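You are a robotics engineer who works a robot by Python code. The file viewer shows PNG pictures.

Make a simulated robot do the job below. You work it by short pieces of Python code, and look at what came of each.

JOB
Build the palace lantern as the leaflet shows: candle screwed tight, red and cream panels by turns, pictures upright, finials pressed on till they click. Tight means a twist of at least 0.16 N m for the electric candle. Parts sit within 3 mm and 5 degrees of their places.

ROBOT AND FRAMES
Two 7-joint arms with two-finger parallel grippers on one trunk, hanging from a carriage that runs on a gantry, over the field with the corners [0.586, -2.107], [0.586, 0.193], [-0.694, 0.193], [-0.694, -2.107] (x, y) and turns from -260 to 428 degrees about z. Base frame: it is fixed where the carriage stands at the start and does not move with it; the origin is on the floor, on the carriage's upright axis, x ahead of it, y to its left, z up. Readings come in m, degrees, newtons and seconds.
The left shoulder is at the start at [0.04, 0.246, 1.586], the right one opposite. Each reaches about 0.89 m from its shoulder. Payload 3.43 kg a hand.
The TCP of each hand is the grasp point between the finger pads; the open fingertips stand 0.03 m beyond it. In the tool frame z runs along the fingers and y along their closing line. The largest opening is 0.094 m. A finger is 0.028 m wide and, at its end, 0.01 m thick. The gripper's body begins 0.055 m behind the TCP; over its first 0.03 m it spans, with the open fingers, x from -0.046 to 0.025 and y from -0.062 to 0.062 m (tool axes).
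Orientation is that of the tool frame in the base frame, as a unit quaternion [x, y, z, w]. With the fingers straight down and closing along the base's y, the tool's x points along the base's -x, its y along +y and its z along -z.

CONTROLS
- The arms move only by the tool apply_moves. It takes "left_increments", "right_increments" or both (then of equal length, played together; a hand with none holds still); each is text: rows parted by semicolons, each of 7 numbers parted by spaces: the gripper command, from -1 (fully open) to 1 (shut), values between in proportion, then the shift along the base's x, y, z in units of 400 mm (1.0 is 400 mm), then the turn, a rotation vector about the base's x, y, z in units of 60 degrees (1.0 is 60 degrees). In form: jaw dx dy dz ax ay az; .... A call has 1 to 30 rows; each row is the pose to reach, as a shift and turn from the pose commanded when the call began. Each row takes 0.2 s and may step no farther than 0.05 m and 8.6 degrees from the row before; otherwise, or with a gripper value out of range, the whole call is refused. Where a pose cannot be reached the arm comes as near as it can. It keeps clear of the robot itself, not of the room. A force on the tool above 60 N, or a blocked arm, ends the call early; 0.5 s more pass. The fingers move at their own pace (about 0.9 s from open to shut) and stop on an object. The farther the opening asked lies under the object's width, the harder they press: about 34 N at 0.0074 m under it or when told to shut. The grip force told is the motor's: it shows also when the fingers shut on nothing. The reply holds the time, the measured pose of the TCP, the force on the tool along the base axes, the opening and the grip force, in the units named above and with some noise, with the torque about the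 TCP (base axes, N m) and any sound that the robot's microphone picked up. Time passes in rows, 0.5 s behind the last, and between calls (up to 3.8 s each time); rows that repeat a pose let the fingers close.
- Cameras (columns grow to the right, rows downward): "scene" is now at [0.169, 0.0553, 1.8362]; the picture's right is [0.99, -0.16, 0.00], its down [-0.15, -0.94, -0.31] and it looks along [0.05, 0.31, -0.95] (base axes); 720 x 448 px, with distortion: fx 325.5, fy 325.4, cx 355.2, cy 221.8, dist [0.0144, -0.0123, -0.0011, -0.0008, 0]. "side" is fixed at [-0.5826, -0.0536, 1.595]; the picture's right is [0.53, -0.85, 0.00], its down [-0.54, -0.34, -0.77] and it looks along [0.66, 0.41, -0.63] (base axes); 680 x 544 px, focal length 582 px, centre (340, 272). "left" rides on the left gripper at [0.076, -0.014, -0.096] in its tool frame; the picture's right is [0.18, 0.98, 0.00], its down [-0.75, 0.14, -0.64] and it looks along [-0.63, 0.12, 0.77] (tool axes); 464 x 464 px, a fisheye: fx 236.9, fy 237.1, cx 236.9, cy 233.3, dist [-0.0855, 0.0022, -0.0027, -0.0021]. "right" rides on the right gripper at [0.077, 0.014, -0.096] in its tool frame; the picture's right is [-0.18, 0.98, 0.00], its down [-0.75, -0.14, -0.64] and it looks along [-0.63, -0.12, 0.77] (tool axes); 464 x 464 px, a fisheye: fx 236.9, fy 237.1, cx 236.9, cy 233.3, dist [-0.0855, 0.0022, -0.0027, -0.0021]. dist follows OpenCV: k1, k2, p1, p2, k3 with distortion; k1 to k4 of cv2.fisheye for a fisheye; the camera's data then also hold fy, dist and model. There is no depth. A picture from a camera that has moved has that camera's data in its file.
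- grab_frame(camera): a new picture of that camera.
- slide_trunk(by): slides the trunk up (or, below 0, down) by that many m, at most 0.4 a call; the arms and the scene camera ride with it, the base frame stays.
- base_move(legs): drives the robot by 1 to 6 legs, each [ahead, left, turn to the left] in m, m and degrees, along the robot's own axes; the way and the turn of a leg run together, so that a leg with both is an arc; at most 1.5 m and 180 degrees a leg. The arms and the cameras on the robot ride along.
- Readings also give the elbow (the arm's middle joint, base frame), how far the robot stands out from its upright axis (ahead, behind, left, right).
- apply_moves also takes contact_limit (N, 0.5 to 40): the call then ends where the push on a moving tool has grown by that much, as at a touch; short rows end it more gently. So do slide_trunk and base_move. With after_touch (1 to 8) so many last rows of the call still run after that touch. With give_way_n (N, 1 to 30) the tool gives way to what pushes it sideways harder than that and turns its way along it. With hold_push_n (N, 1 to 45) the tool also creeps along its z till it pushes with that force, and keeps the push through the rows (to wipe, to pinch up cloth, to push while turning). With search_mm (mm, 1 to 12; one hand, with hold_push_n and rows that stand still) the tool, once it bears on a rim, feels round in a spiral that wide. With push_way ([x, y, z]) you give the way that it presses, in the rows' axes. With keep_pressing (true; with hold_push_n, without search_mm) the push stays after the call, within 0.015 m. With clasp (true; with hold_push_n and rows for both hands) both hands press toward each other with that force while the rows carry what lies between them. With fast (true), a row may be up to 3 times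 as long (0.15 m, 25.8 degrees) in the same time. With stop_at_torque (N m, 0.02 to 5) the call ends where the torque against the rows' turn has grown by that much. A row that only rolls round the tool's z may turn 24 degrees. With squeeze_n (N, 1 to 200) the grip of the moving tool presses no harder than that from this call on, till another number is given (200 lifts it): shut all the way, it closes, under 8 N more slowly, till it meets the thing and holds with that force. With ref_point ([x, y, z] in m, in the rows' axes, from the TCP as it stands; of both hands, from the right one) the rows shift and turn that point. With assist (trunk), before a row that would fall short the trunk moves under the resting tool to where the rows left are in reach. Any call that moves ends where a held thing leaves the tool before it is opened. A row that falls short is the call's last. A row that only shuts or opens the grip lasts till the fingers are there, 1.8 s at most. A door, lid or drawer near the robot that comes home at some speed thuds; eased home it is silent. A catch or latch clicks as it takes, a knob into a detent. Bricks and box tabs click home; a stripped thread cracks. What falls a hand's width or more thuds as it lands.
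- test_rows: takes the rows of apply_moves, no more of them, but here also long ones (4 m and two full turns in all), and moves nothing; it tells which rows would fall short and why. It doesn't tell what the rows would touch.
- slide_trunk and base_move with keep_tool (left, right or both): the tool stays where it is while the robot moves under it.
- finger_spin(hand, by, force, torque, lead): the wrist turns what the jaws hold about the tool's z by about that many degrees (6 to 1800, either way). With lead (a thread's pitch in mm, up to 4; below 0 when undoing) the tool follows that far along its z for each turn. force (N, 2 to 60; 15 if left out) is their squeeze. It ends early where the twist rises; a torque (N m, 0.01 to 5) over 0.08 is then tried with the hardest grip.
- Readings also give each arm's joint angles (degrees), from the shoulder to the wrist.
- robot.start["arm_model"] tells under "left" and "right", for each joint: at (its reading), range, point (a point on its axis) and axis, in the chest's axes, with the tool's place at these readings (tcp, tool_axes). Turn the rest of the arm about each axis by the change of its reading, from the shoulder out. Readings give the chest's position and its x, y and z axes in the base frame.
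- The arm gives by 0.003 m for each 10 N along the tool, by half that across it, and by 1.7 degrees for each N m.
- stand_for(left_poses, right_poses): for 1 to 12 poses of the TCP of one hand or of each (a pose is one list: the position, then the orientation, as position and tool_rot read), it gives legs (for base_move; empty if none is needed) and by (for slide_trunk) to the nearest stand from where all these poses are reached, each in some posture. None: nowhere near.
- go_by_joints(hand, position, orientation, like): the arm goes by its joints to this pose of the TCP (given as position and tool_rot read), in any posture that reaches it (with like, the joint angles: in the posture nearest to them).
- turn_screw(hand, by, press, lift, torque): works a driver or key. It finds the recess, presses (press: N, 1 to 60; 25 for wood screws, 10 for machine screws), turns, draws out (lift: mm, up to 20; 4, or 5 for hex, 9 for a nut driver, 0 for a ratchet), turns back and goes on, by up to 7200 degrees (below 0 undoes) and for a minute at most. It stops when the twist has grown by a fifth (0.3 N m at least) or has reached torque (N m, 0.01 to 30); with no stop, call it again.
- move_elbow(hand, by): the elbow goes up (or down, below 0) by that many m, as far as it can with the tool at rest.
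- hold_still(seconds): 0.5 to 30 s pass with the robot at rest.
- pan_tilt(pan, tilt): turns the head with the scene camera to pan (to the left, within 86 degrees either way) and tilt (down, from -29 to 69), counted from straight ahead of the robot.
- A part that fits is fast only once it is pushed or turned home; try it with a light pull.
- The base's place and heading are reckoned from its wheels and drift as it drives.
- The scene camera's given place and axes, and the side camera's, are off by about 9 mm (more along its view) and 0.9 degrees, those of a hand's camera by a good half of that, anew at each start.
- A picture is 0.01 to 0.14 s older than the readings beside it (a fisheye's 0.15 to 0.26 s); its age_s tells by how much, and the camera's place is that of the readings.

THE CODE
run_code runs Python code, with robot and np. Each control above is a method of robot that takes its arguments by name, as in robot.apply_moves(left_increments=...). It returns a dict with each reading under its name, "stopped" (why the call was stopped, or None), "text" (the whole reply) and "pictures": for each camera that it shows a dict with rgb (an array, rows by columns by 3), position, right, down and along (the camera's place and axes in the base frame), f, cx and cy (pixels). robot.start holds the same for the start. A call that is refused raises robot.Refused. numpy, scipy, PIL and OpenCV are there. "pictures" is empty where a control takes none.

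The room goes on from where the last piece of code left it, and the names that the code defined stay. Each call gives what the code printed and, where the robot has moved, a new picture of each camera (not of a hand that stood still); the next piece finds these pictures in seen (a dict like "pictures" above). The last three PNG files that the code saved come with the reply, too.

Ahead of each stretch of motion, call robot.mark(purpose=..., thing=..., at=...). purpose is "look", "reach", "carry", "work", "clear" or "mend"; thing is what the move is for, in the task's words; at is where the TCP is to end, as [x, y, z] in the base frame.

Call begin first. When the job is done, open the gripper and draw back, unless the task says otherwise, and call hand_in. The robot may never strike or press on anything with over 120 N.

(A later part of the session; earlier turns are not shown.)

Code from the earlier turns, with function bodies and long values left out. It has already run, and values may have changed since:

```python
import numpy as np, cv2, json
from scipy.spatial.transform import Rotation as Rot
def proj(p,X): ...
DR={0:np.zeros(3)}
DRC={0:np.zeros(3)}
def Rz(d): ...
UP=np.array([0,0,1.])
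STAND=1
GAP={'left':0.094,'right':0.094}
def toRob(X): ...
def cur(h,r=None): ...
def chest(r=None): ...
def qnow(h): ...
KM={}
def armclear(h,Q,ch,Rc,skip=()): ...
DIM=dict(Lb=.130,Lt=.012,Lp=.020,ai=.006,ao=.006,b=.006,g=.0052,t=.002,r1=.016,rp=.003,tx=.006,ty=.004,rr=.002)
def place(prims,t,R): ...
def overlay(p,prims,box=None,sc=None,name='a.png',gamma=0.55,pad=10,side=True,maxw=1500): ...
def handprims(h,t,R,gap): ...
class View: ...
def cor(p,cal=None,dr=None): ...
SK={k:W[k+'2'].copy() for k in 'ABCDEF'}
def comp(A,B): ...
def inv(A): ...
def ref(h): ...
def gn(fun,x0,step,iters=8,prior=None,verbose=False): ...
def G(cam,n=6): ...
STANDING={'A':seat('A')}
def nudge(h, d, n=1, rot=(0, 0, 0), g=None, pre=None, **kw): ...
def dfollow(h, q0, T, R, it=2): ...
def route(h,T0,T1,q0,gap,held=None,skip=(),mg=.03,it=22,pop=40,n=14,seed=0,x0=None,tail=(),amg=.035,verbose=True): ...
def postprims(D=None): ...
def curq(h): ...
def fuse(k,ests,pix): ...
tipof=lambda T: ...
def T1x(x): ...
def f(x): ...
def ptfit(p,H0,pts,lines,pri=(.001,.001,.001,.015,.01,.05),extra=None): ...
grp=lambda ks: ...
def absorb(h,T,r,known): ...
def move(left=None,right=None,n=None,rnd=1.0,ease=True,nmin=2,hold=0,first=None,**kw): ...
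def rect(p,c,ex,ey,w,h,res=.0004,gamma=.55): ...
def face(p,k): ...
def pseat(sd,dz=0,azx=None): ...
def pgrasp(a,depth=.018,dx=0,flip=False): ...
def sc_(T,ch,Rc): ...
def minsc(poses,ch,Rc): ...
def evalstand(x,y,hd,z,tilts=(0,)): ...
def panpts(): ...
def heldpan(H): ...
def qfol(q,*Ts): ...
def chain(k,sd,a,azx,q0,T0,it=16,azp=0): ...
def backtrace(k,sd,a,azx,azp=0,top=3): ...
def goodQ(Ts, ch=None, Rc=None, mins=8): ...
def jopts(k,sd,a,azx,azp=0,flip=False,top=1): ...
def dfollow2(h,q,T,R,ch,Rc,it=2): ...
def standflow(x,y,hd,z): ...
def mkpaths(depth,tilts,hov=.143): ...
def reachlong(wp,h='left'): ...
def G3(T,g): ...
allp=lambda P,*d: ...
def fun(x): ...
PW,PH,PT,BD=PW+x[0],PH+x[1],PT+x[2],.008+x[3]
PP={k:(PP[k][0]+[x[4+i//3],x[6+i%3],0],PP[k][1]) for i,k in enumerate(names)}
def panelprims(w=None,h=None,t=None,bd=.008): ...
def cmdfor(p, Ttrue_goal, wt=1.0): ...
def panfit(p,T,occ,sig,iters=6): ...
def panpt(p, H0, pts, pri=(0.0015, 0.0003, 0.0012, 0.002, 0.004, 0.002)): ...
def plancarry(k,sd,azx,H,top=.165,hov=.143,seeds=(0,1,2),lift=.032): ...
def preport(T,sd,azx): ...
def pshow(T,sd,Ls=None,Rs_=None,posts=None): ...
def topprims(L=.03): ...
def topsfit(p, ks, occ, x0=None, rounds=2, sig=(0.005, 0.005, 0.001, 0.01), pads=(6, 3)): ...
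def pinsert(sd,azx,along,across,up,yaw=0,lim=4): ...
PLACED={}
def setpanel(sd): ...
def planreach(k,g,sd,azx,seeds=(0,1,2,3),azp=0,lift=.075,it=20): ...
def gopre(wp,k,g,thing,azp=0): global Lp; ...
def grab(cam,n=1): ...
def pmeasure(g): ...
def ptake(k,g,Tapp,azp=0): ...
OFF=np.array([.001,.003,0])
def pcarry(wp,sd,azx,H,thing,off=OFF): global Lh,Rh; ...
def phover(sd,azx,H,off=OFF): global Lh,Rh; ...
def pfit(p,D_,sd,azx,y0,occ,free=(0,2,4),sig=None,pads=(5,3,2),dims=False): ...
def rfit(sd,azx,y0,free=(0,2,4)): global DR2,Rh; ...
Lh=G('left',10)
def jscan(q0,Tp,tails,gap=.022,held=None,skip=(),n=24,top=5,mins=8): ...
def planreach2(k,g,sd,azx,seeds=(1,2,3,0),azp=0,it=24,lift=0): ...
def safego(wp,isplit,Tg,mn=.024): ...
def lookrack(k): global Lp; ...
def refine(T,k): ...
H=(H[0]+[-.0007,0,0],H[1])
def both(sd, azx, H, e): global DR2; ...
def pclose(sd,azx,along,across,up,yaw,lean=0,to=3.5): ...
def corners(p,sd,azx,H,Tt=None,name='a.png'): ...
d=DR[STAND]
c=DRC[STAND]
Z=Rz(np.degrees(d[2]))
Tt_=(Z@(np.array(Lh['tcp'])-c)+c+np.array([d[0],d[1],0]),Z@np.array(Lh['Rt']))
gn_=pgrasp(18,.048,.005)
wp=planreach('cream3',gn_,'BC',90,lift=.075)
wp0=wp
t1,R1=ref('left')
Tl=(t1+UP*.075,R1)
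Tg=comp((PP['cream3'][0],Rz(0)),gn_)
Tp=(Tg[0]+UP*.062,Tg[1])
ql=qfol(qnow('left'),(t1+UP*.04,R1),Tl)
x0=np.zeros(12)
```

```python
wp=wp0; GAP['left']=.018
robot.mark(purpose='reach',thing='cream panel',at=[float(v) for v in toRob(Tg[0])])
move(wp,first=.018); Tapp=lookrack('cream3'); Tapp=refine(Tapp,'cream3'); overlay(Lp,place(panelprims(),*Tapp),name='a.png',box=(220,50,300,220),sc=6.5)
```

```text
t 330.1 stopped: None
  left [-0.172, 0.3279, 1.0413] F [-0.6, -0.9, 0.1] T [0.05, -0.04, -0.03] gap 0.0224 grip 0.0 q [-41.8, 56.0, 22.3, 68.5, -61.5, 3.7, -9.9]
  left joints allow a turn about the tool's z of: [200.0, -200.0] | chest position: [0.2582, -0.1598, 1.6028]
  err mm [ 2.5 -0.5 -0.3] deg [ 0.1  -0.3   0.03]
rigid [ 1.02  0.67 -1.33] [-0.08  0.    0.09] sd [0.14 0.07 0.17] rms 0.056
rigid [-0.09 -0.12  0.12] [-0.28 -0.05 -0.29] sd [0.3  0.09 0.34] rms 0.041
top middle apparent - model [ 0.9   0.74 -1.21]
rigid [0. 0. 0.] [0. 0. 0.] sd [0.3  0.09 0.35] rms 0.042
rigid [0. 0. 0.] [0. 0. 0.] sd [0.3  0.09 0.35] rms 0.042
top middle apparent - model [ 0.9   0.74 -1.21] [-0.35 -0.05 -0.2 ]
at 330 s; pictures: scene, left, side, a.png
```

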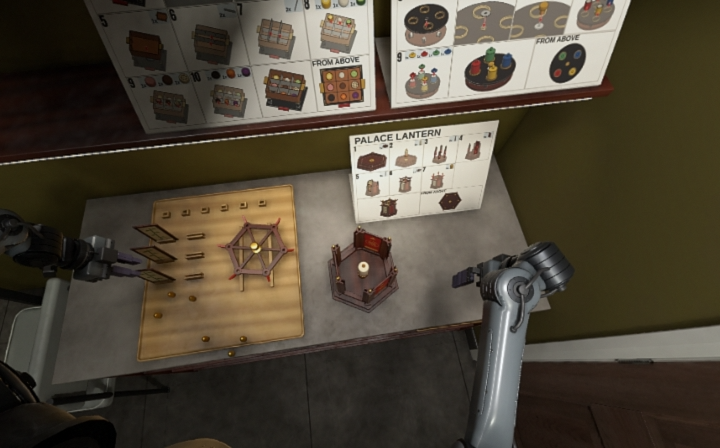

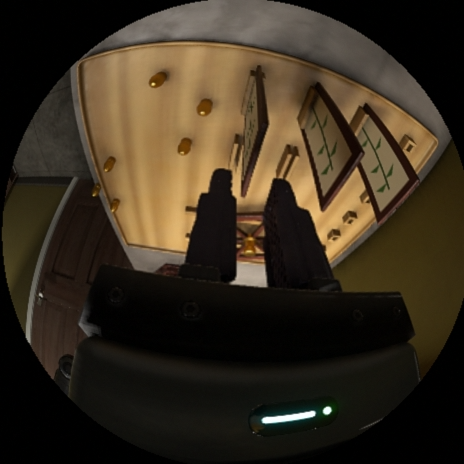

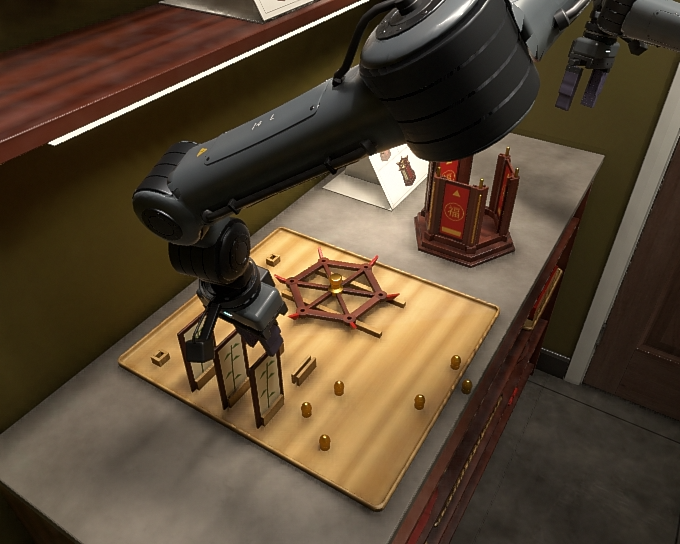

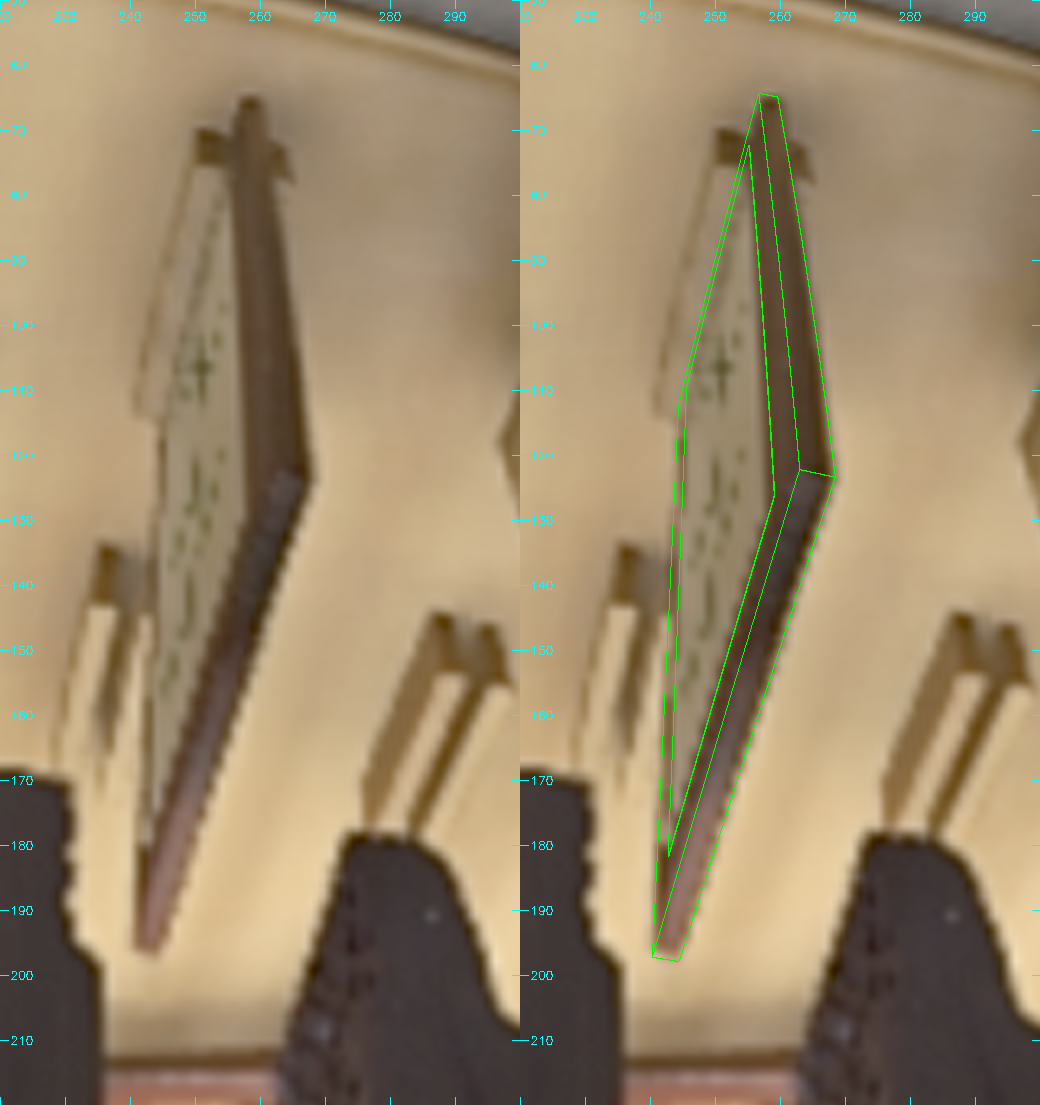

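```python
H,Lg=ptake('cream3',gn_,Tapp); print(H,inv(gn_))
H=(H[0]+[-.0005,0.0006,0],H[1])
wp=plancarry('cream3','BC',90,H,top=.160,hov=.139)
Q,err=dfollow('left',qnow('left'),np.array([w[0] for w in wp])[None],np.array([w[1] for w in wp])[None],4); print(Q[0].round()); print(armclear('left',Q[0],*chest(),('lantern',)))
```

```text
t 331.6 stopped: None
  left [-0.1758, 0.3289, 0.9776] F [0.1, 0.4, -0.4] T [-0.02, 0.02, 0.01] gap 0.0155 grip 0.1 q [-26.2, 54.1, 6.5, 52.3, -57.4, 5.8, -17.9]
  left joints allow a turn about the tool's z of: [200.0, -360.0] | chest position: [0.2582, -0.1597, 1.6028]
  err mm [-1.6 -0.2 -0.8] deg [ 0.1  -0.06  0.03]
t 332.8 stopped: None
  left [-0.1752, 0.329, 0.9778] F [0.0, 0.1, 0.4] T [0.06, 0.02, 0.02] gap 0.0075 grip 25.0 q [-26.2, 54.1, 6.5, 52.3, -57.3, 5.8, -17.9]
  left joints allow a turn about the tool's z of: [200.0, -360.0] | chest position: [0.2582, -0.1597, 1.6028]
rigid [ 0.08 -0.18  0.1 ] [-0.02 -0.03 -0.03] sd [0.27 0.11 0.51] rms 0.036
(array([ 0.0308, -0.0002,  0.1114]), array([[-0.9512, -0.0003, -0.3085],
       [-0.0004,  1.    ,  0.0003],
       [ 0.3085,  0.0004, -0.9512]])) (array([0.0317, 0.    , 0.1115]), array([[-0.9511,  0.    , -0.309 ],
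       [ 0.    ,  1.    ,  0.    ],
       [ 0.309 ,  0.    , -0.9511]]))
len 0.73 turn 96 dj 157 hand +0.000 env 0.071 body 0.073 lim 14 j2 4 pen 0.00 qend [ 22.   4. -52.  67.  -5. -76.  89.]
19 True True every row is in reach every row is in reach
[(('held', 'pinB'), (0.0042, 18)), (('held', 'pinC'), (0.0045, 18)), (('held', 'postB'), (0.0089, 18)), (('held', 'postC'), (0.009, 18)), (('held', 'panAB'), (0.0177, 18))]
[[-0.173  0.331  1.002]
 [-0.173  0.331  1.01 ]
 [-0.091  0.345  1.02 ]
 [-0.008  0.359  1.045]
 [ 0.075  0.368  1.078]
 [ 0.158  0.371  1.115]
 [ 0.242  0.364  1.149]
 [ 0.327  0.345  1.173]
 [ 0.413  0.311  1.183]
 [ 0.5    0.258  1.173]
 [ 0.5    0.258  1.152]]
[[ -32.   55.   12.   59.  -58.    5.  -14.]
 [ -34.   56.   14.   61.  -59.    5.  -13.]
 [ -36.   50.   19.   79.  -56.   -9.    2.]
 [ -35.   44.   20.   93.  -53.  -22.   18.]
 [ -30.   37.   17.  105.  -51.  -37.   33.]
 [ -22.   31.   10.  113.  -47.  -54.   46.]
 [ -13.   26.   -2.  117.  -37.  -71.   56.]
 [  -0.   24.  -21.  115.  -23.  -85.   66.]
 [  12.   17.  -35.  108.  -15.  -96.   77.]
 [  19.    4.  -41.   93.  -10. -101.   84.]
 [  19.    4.  -42.   91.  -10.  -98.   85.]]
(array([0.0677, 0.065 , 0.0753, 0.0806, 0.0729, 0.078 , 0.0952, 0.1169, 0.142 , 0.1717, 0.1716]), array([0.2779, 0.2791, 0.2648, 0.247 , 0.226 , 0.1998, 0.1783, 0.1641, 0.1274, 0.0733, 0.0755]), array([25.5199, 25.1111, 28.2763, 30.8456, 33.3555, 30.7823, 26.9539, 28.6625, 18.9897, 13.9322, 17.0275]))
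at 333 s; pictures: scene, left, side, a.png
```

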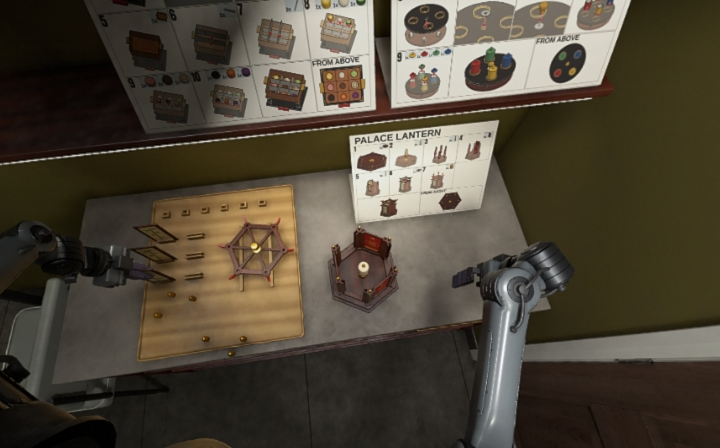

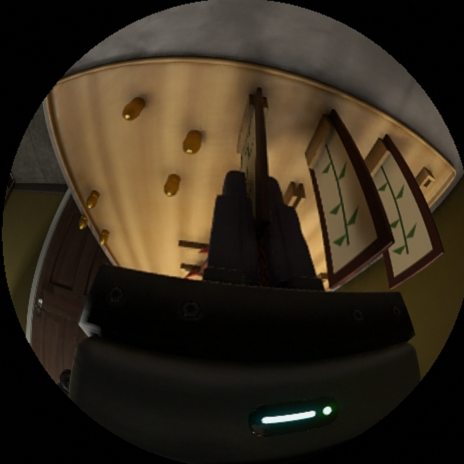

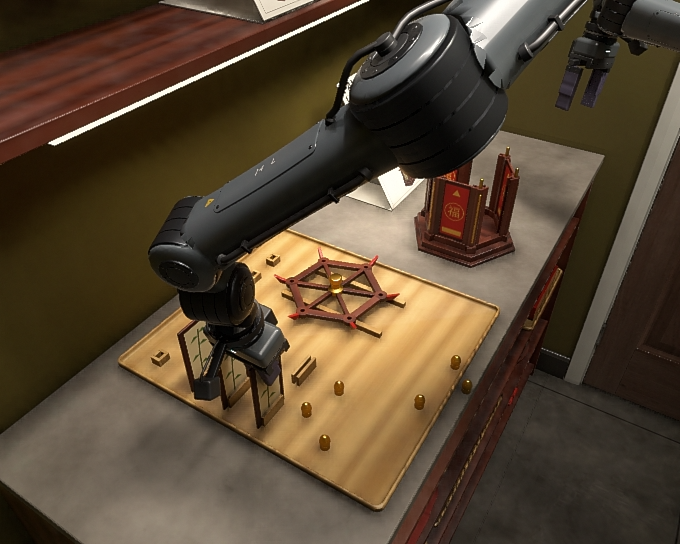

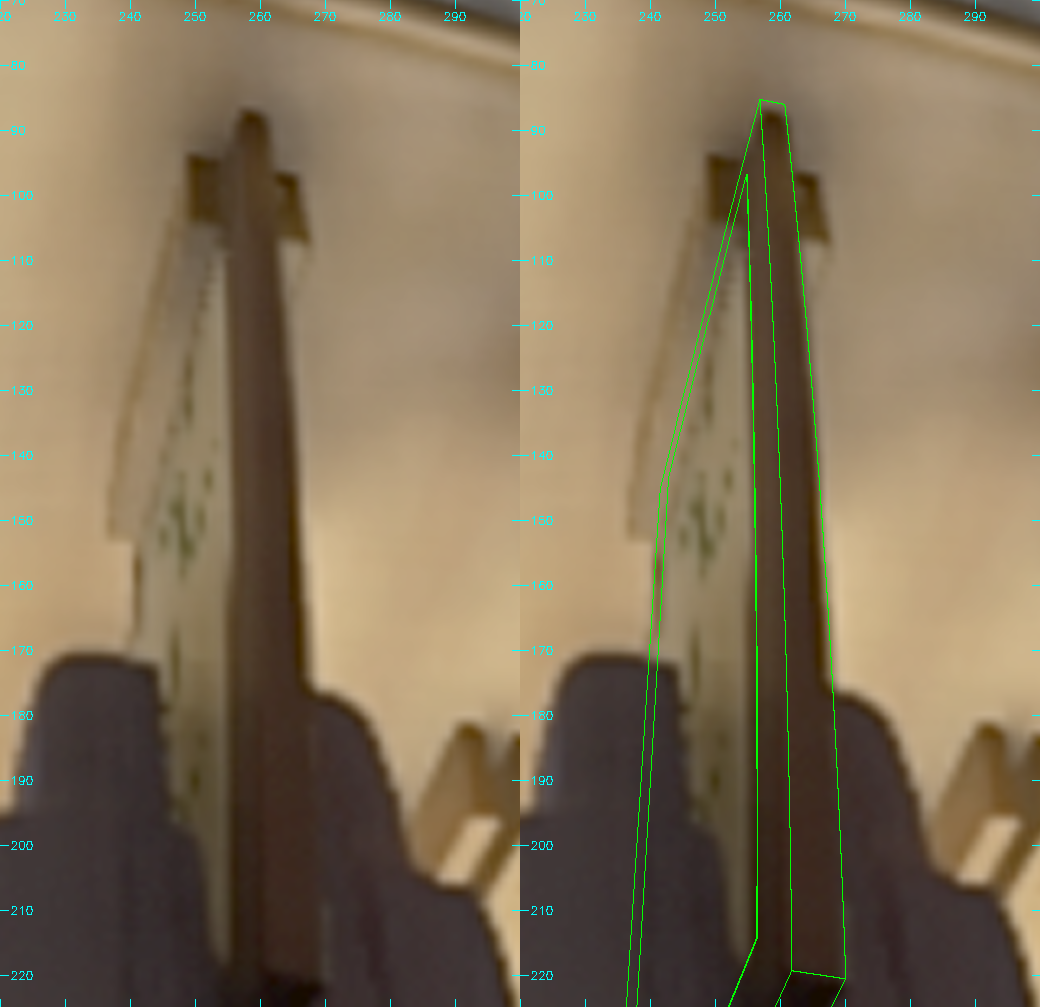

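```python
H=(H[0]+[-.0007,-0.0006,0],H[1])
wp[-2]=G3(comp(pseat('BC',.160,90),inv(H)),0.0); wp[-1]=G3(comp(pseat('BC',.138,90),inv(H)),0.0)
e=pcarry(wp,'BC',90,H,'cream panel')
o=corners(Lh,'BC',90,H); y=both('BC',90,H,e)
```

```text
t 337.4 stopped: None
  left [0.4988, 0.261, 1.1505] F [0.5, 0.7, -0.1] T [0.02, 0.0, -0.04] gap 0.0075 grip 24.2 q [19.4, 4.6, -42.7, 90.9, -7.1, -98.0, 82.2]
  left joints allow a turn about the tool's z of: [120.0, -150.0] | chest position: [0.2583, -0.1591, 1.6018]
  err mm [0.3 1.4 0.2] deg [-0.15  0.02 -0.28]
corners mm (along,across,up): near [ 4.09 -1.13  7.46] far [ 4.09 -1.45  7.29] rot [ 0.02  0.15 -0.28]
left BC shift [1.99 3.17 0.37] yaw -0.36 sd [0.21 0.31 0.6 ] rms 0.037
corners mm (along,across,up): near [0.93 0.68 7.09] far [0.93 0.77 6.92] rot [0.02 0.15 0.08]
left BC shift [1.99 3.17 0.37] yaw -0.36 sd [0.21 0.31 0.6 ] rms 0.037
C post shift [-0.08  0.03] panel shift [-0.1  0.1] -> gap to core 2.98 across 0.75 up 7.09
B post shift [0.35 0.05] panel shift [ 0.   -0.04] -> gap to core 1.23 across 0.52 up 6.85
along 0.87 across 0.63 yaw -0.20 up 6.97
right BC shift [1.14 1.28 0.97] yaw -0.06 sd [0.58 0.71 0.74] rms 0.076
right pos [0.85 0.73 6.  ] rot [0.02 0.6  0.08] dims [-0.5 -0.   0.3] rms 0.065
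at 337 s; pictures: scene, left, side, a.png, b.png
```

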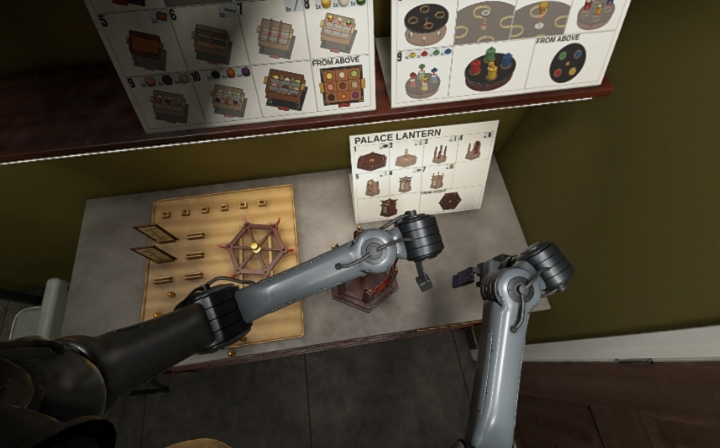

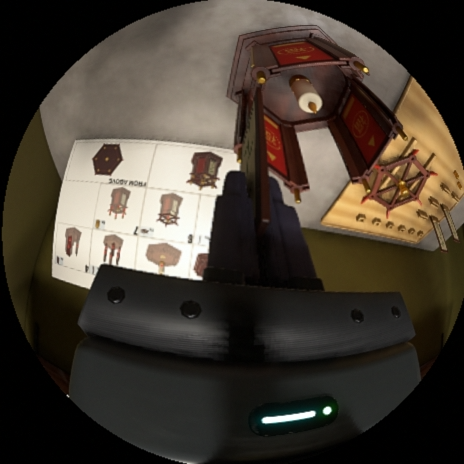

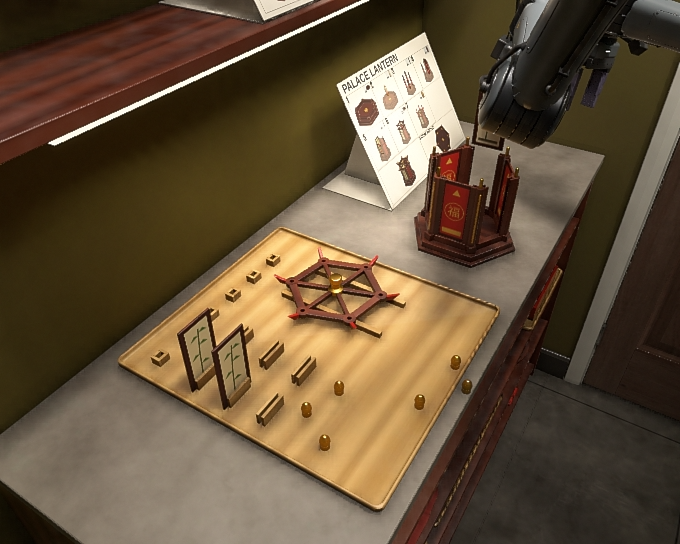

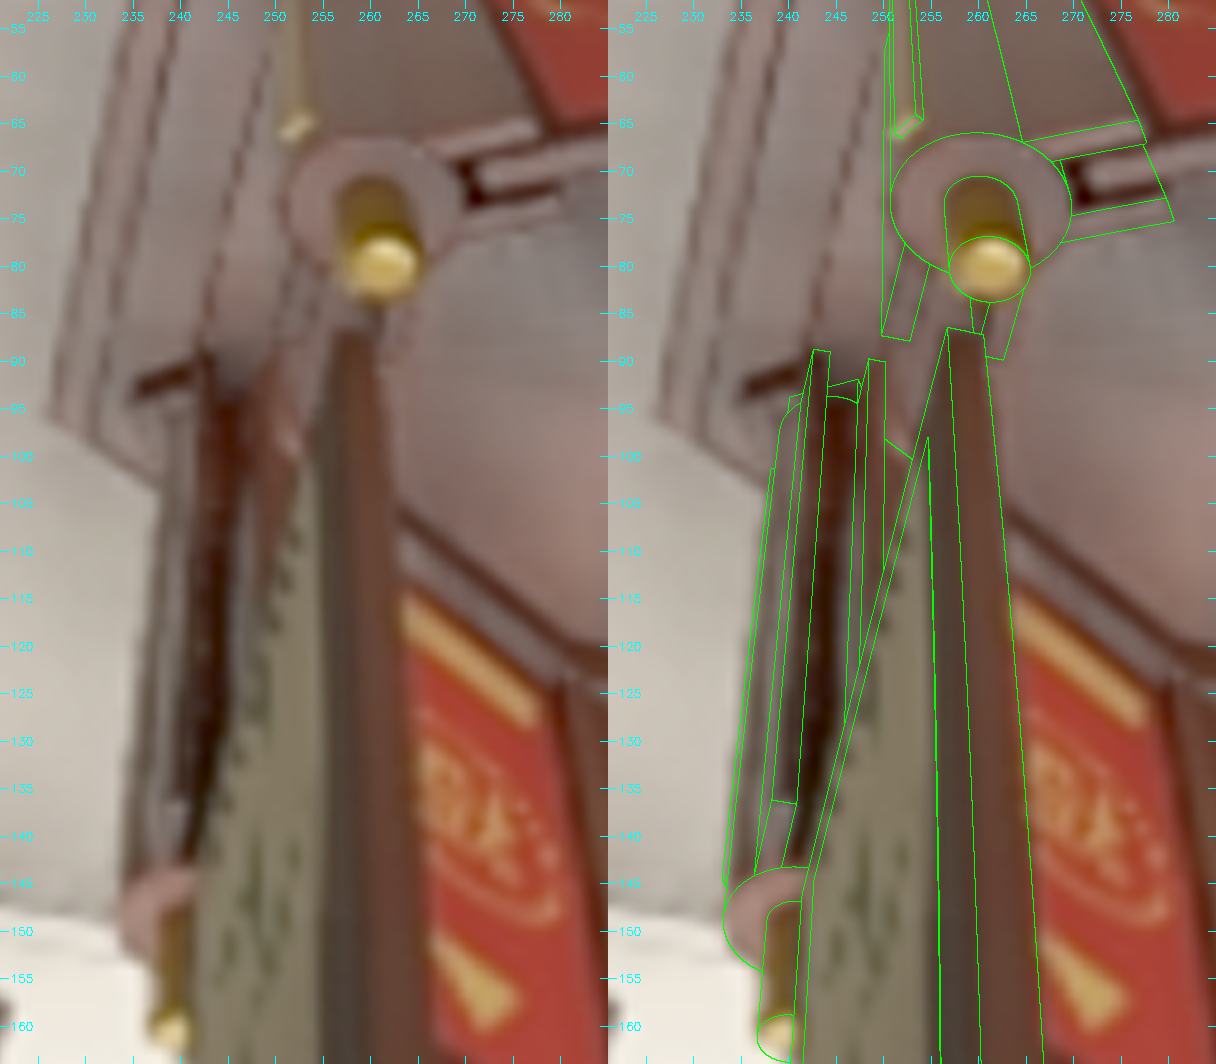

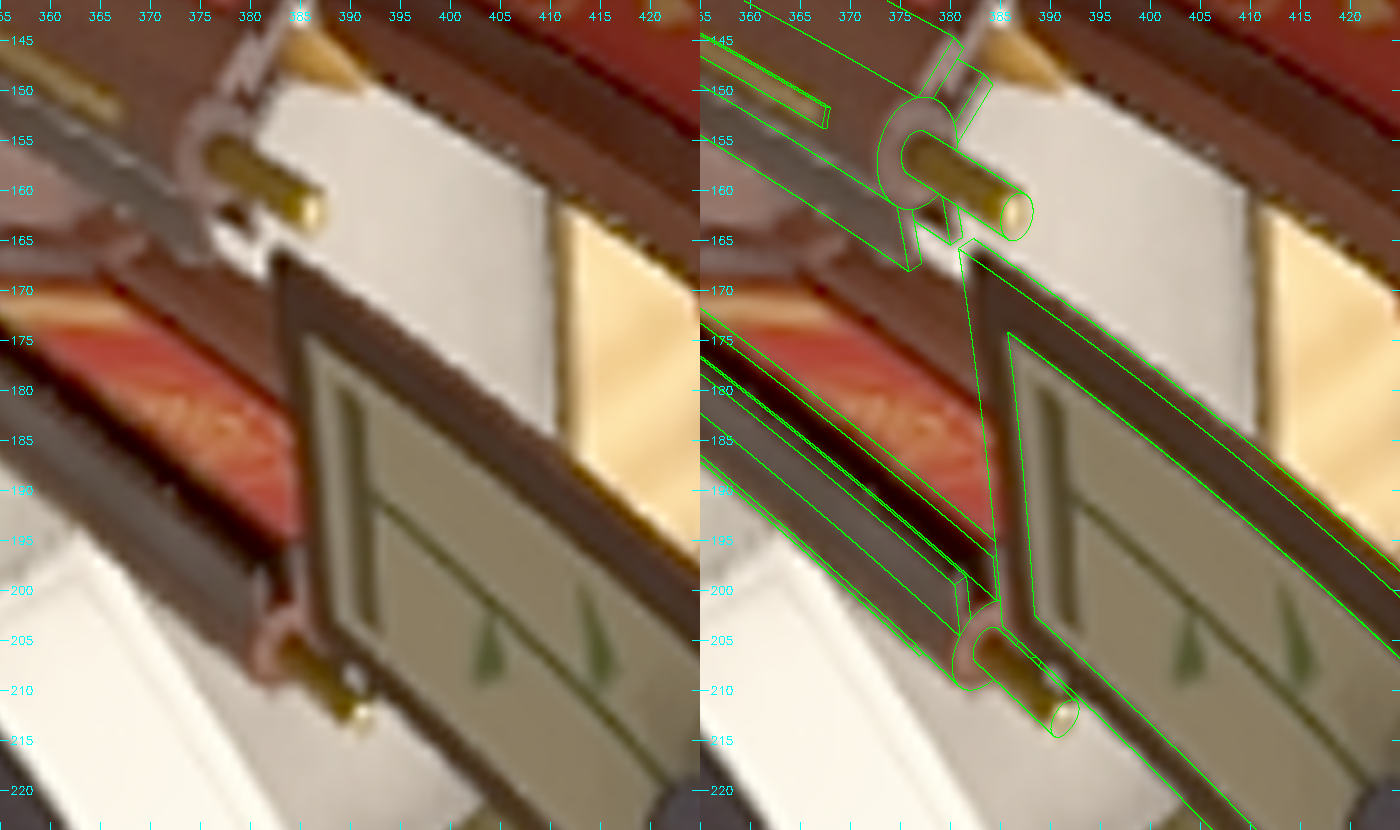

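```python
robot.mark(purpose='work',thing='cream panel',at=[float(v) for v in toRob(comp(pseat('BC',0,90),inv(H))[0])])
pclose('BC',90,0.7,0.85,6.8,-0.1,to=2.8)
Lh=G('left',8); o=corners(Lh,'BC',90,H)
def centred(o,tola=.8,tolc=.5): return abs(o[0,0]+o[1,0])/2<tola and np.abs(o[:,1]+.15).max()<tolc
print(centred(o))
```

```text
t 338.2 stopped: None
  left [0.4991, 0.2593, 1.1471] F [-0.3, 0.7, -0.6] T [0.0, 0.0, 0.03] gap 0.0075 grip 24.1 q [19.4, 4.6, -43.1, 90.3, -7.0, -97.4, 82.5]
  left joints allow a turn about the tool's z of: [310.0, -150.0] | chest position: [0.2583, -0.1591, 1.6018]
  moved mm [ 0.3 -1.7 -3.4]
left BC shift [2.   2.38 0.27] yaw -0.26 sd [0.19 0.31 0.6 ] rms 0.038
C post shift [-0.12  0.06] panel shift [-0.36  0.06] -> gap to core 2.00 across 0.61 up 3.76
B post shift [ 0.39 -0.06] panel shift [0.   0.02] -> gap to core 2.28 across 0.52 up 3.61
along -0.14 across 0.57 yaw -0.08 up 3.68
False
at 338 s; pictures: scene, left, side, a.png
```

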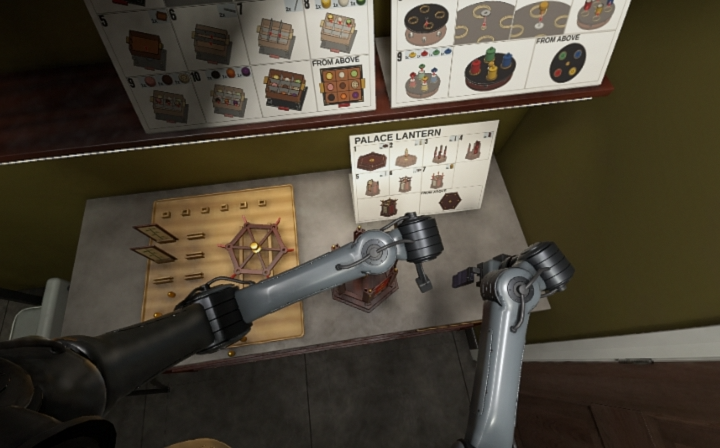

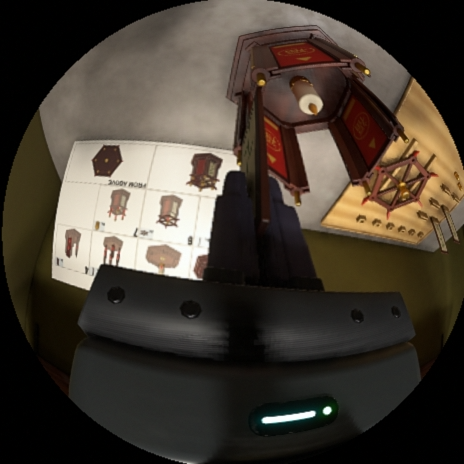

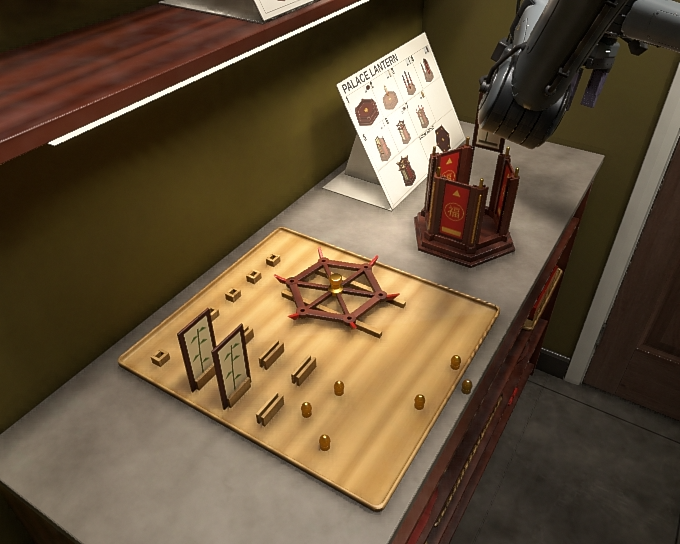

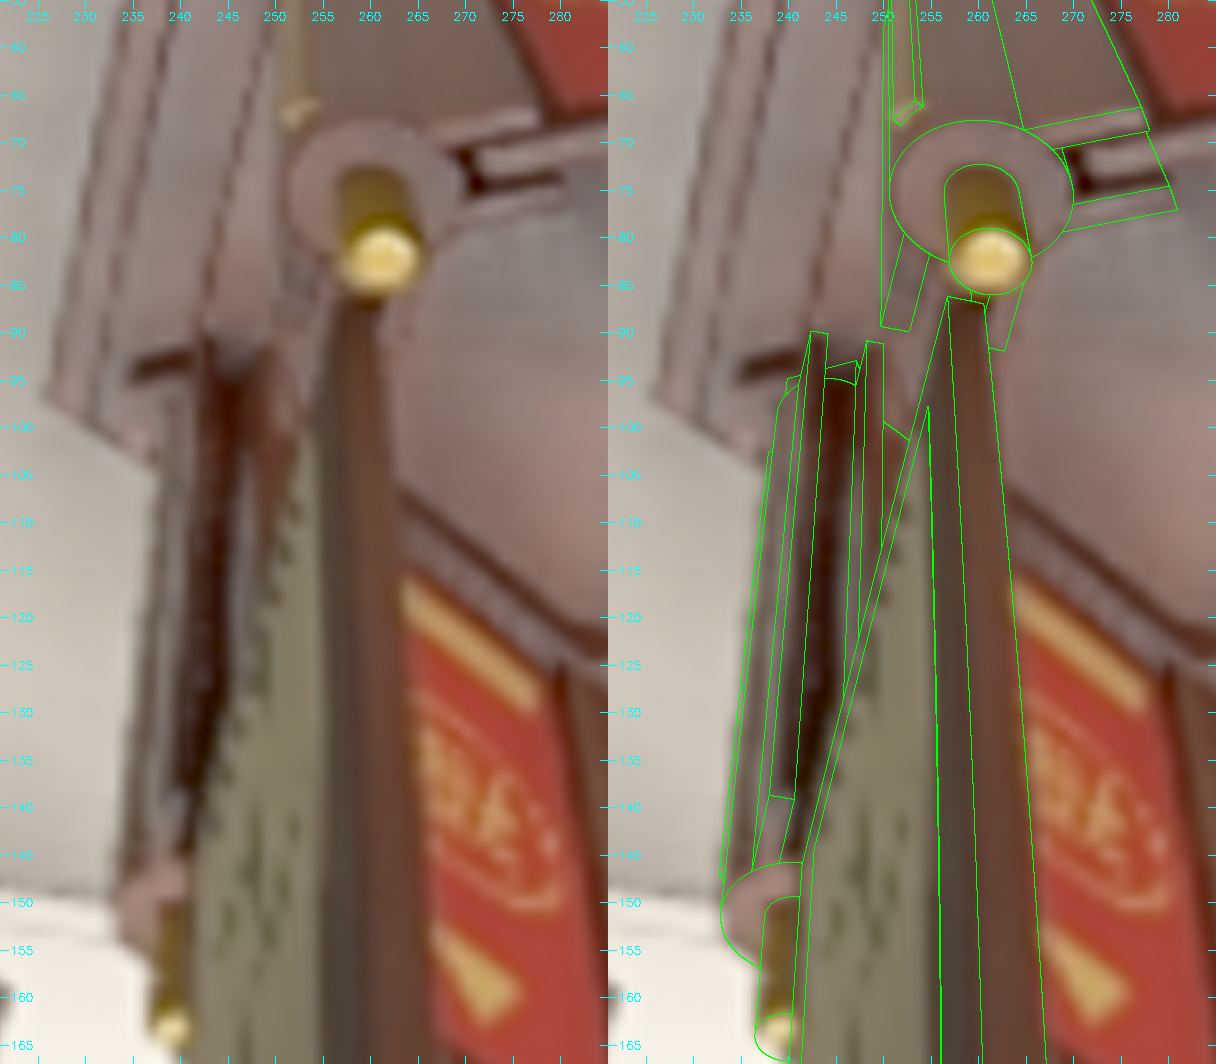

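```python
z0=cur('left')[0][2]; Rs_=pseat('BC',0,90)[1]
r=nudge('left',[0,0,-(DIM['Lb']+.009)],20,pre=Rs_@np.array([0.2,-0.8,-0.8])/1000,contact_limit=4)
print('travel',z0-cur('left')[0][2])
```

```text
t 339.6 stopped: stopped in row 4 (left hand): the force on the tool changed by as much as was asked; the commanded pose now lies on the row's line, as far along as the tool got
  left [0.5012, 0.2585, 1.1438] F [-0.2, -0.6, 0.4] T [0.01, 0.0, -0.03] gap 0.0075 grip 24.1 q [19.6, 4.6, -43.4, 89.7, -6.8, -96.9, 82.5]
  left joints allow a turn about the tool's z of: [310.0, -150.0] | chest position: [0.2583, -0.1591, 1.6017]
  moved mm [ 2.1 -0.8 -3.3]
travel 0.0033000000000000806
at 340 s; pictures: scene, left, side
```

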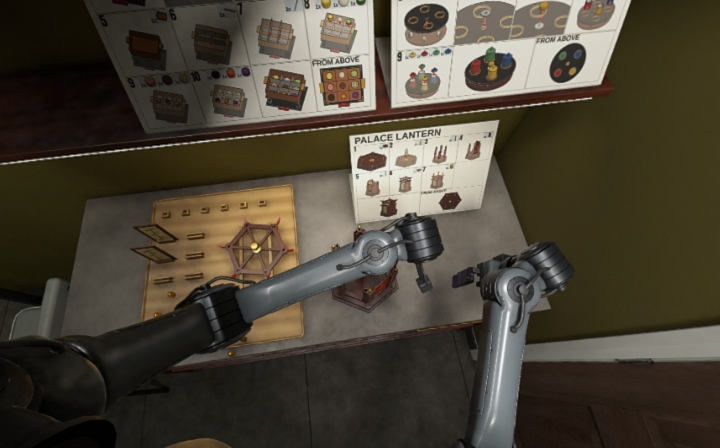

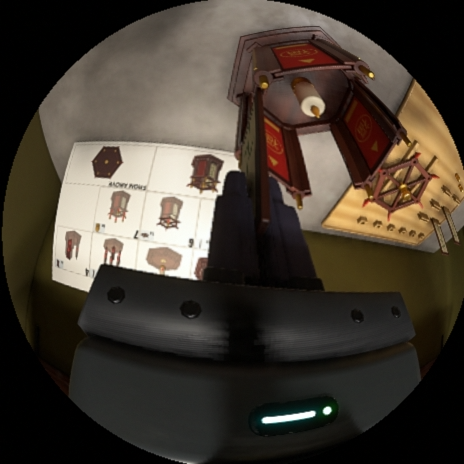

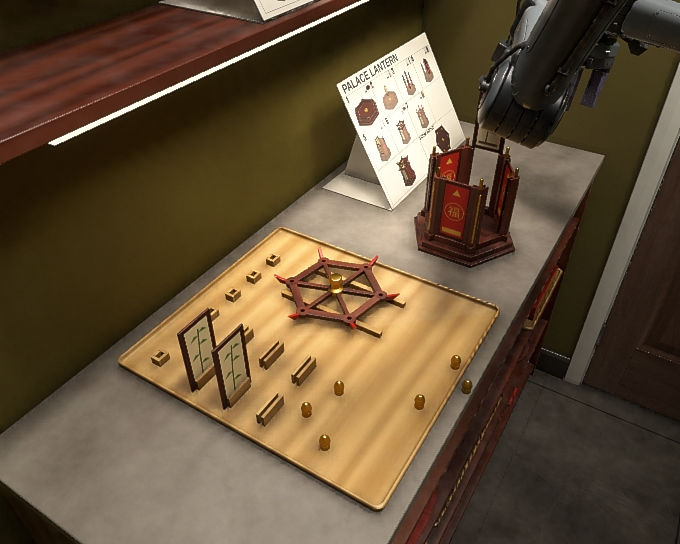

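```python
Lh=G('left',10); o=corners(Lh,'BC',90,H)
y=both('BC',90,H,(np.array([(o[0,0]+o[1,0])/2,o[:,1].mean(),0.5])/1000,np.eye(3)))
```

```text
left BC shift [2.39 2.34 0.34] yaw -0.42 sd [0.23 0.31 0.63] rms 0.036
C post shift [-0.15  0.11] panel shift [0.01 0.09] -> gap to core 1.80 across -1.36 up 0.34
B post shift [ 0.86 -0.02] panel shift [-0.    0.19] -> gap to core 2.99 across -1.13 up 0.29
along -0.60 across -1.24 yaw 0.20 up 0.32
right BC shift [1.32 0.95 1.19] yaw 0.01 sd [0.65 0.75 0.83] rms 0.048
right pos [ 0.1  -1.24 -1.01] rot [ 0.    0.19 -0.  ] dims [-0.5 -0.   0.3] rms 0.061
at 340 s; pictures: a.png, b.png
```

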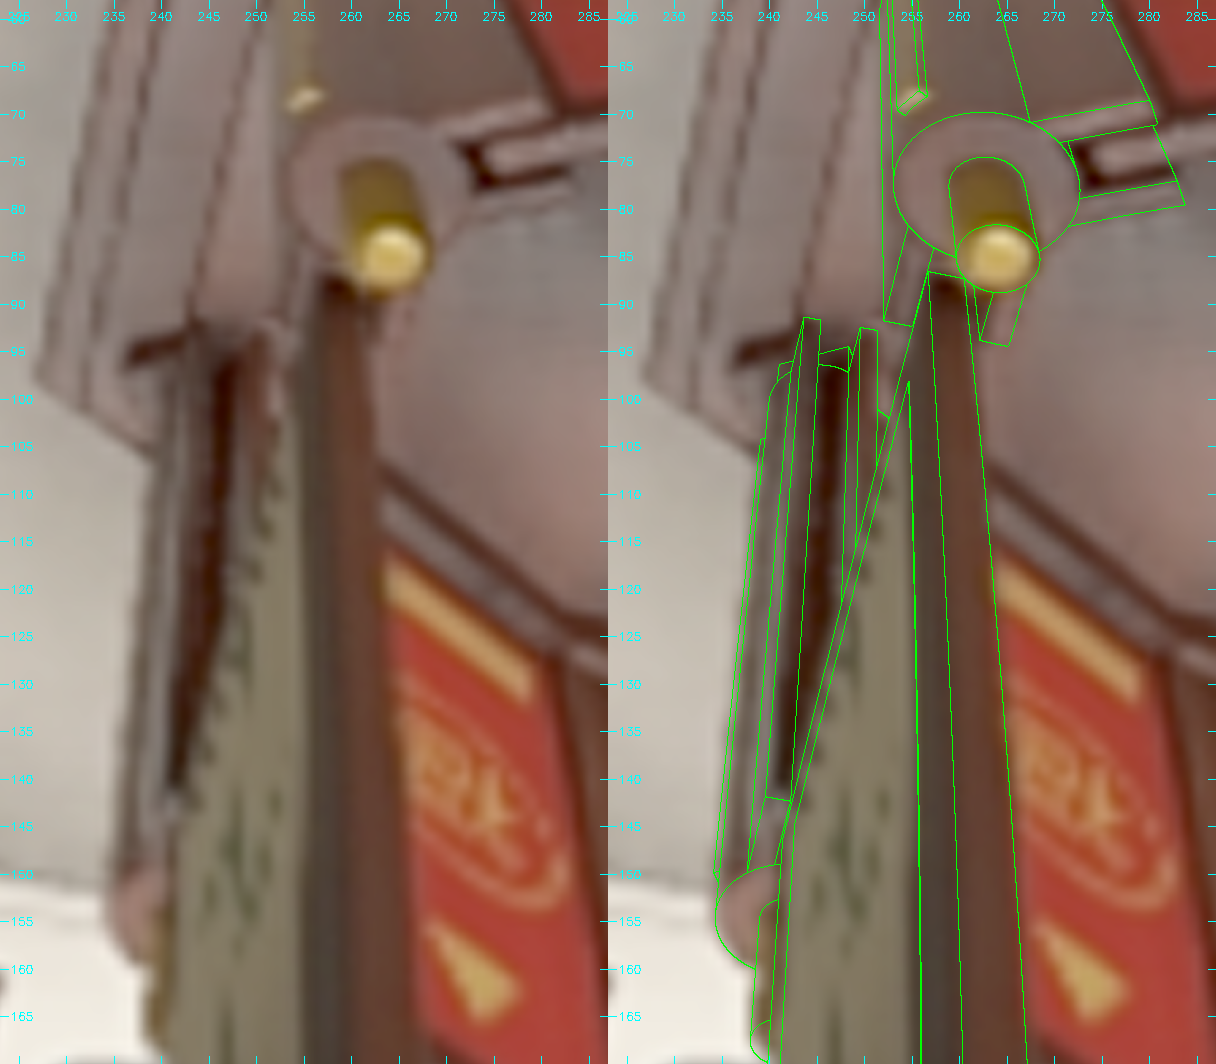

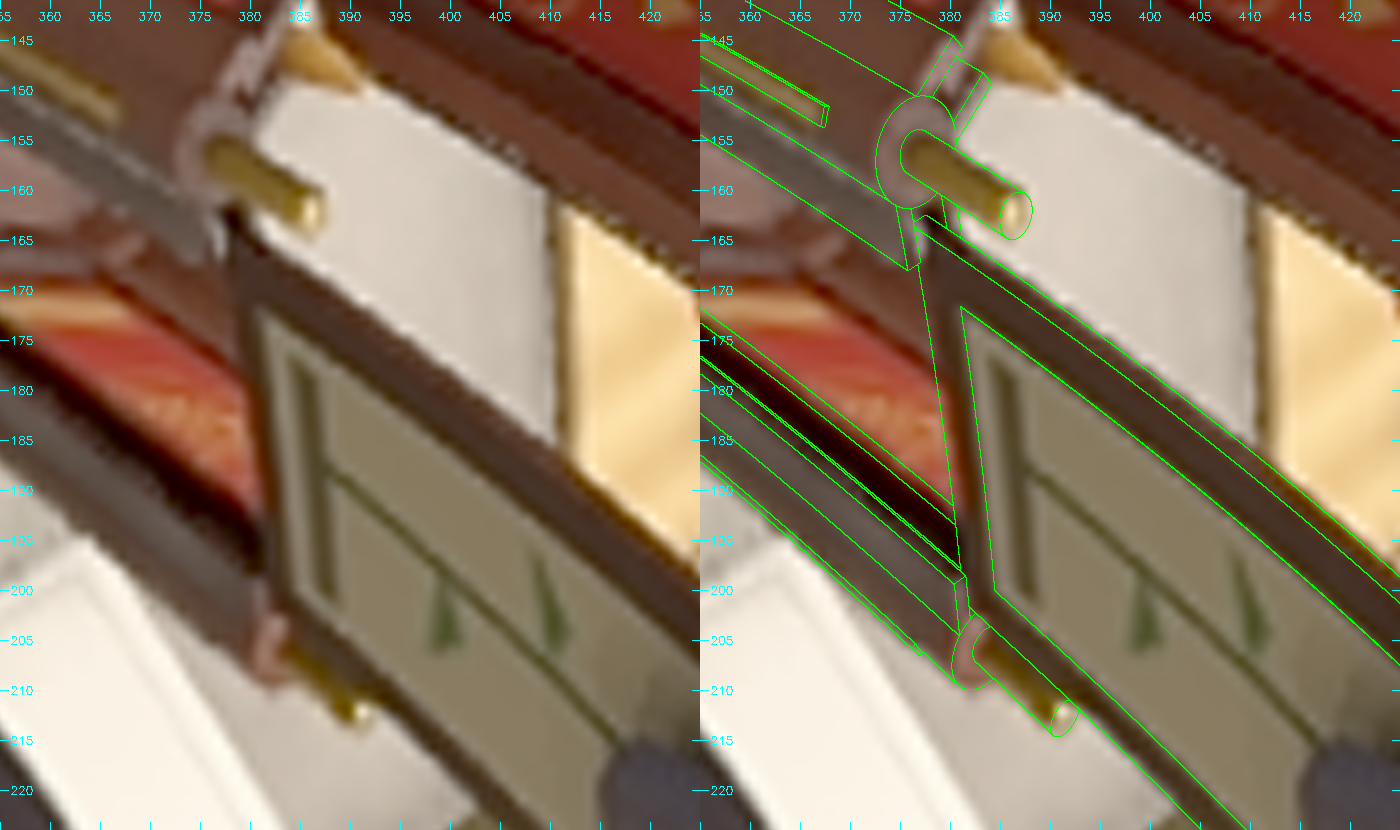

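```python
z0=cur('left')[0][2]
r=nudge('left',[0,0,-(DIM['Lb']+.007)],20,pre=Rs_@np.array([0.4,1.1,0.8])/1000,contact_limit=4)
print('travel',z0-cur('left')[0][2])
```

```text
t 346.2 stopped: stopped in row 22 (left hand): the force on the tool changed by as much as was asked; the commanded pose now lies on the row's line, as far along as the tool got
  left [0.4996, 0.259, 1.0126] F [0.0, 0.4, 0.8] T [0.02, 0.01, -0.02] gap 0.0075 grip 24.6 q [21.0, 3.4, -50.7, 67.4, -2.1, -76.4, 84.9]
  left joints allow a turn about the tool's z of: [360.0, -100.0] | chest position: [0.2583, -0.1591, 1.6018]
  moved mm [  -1.6    0.5 -131.2]
travel 0.13119999999999998
at 346 s; pictures: scene, left, side
```

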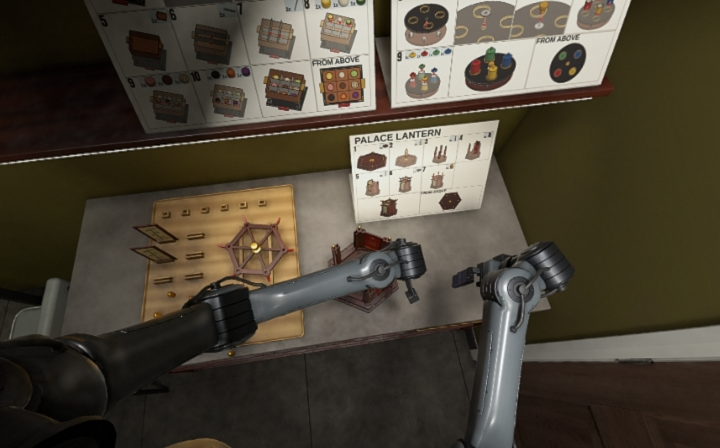

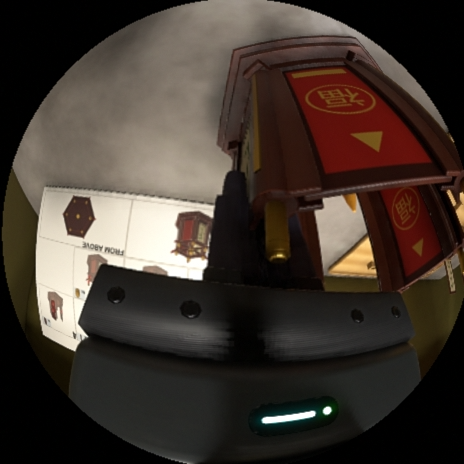

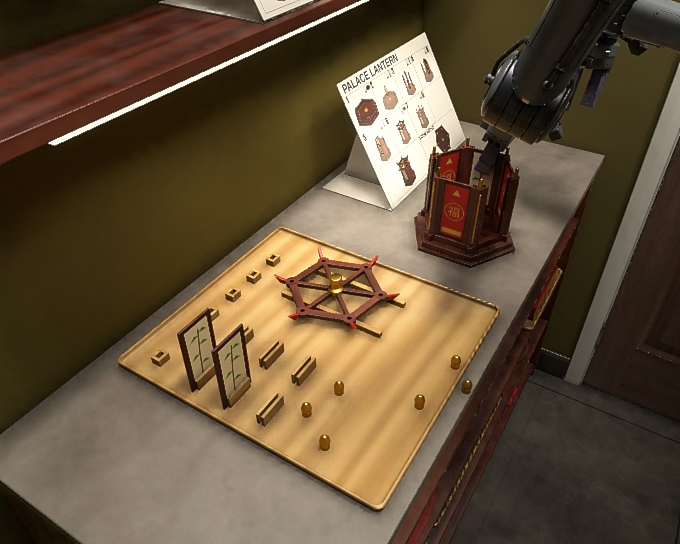

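```python
setpanel('BC')
gn_=pgrasp(10,.048,.005)
wp=planreach('cream2',gn_,'FA',30,lift=.075)
```

```text
len 0.69 turn 101 dj 167 hand +0.000 env 0.030 body 0.097 lim 4 j2 10 pen 0.36 qend [ -5.  37.  46.  39. -64. -47. -52.]
len 0.60 turn 53 dj 149 hand +0.000 env 0.068 body 0.041 lim 14 j2 -4 pen 0.20 qend [  3.  -4.  -6.  81.   0. -75. -20.]
21 True True every row is in reach every row is in reach
[(('tip', 'postB'), (0.0069, 0)), (('tip', 'postC'), (0.0096, 0)), (('finger', 'postC'), (0.0096, 0)), (('tip', 'cream2'), (0.0166, 20))]
[[ 0.502  0.26   1.069]
 [ 0.502  0.26   1.088]
 [ 0.411  0.275  1.1  ]
 [ 0.316  0.293  1.106]
 [ 0.219  0.313  1.107]
 [ 0.125  0.333  1.103]
 [ 0.035  0.352  1.094]
 [-0.046  0.37   1.08 ]
 [-0.115  0.384  1.062]
 [-0.168  0.395  1.041]]
[[  9.  15. -38.  98.  -9. -94.  76.]
 [-10.  24. -16. 113. -16. -93.  56.]
 [-26.  19.  15. 115. -29. -82.  26.]
 [-19.  13.  47.  99. -61. -70.  -3.]
 [ -9.  37.  51.  52. -80. -51. -36.]]
at 346 s; pictures: scene, side
```

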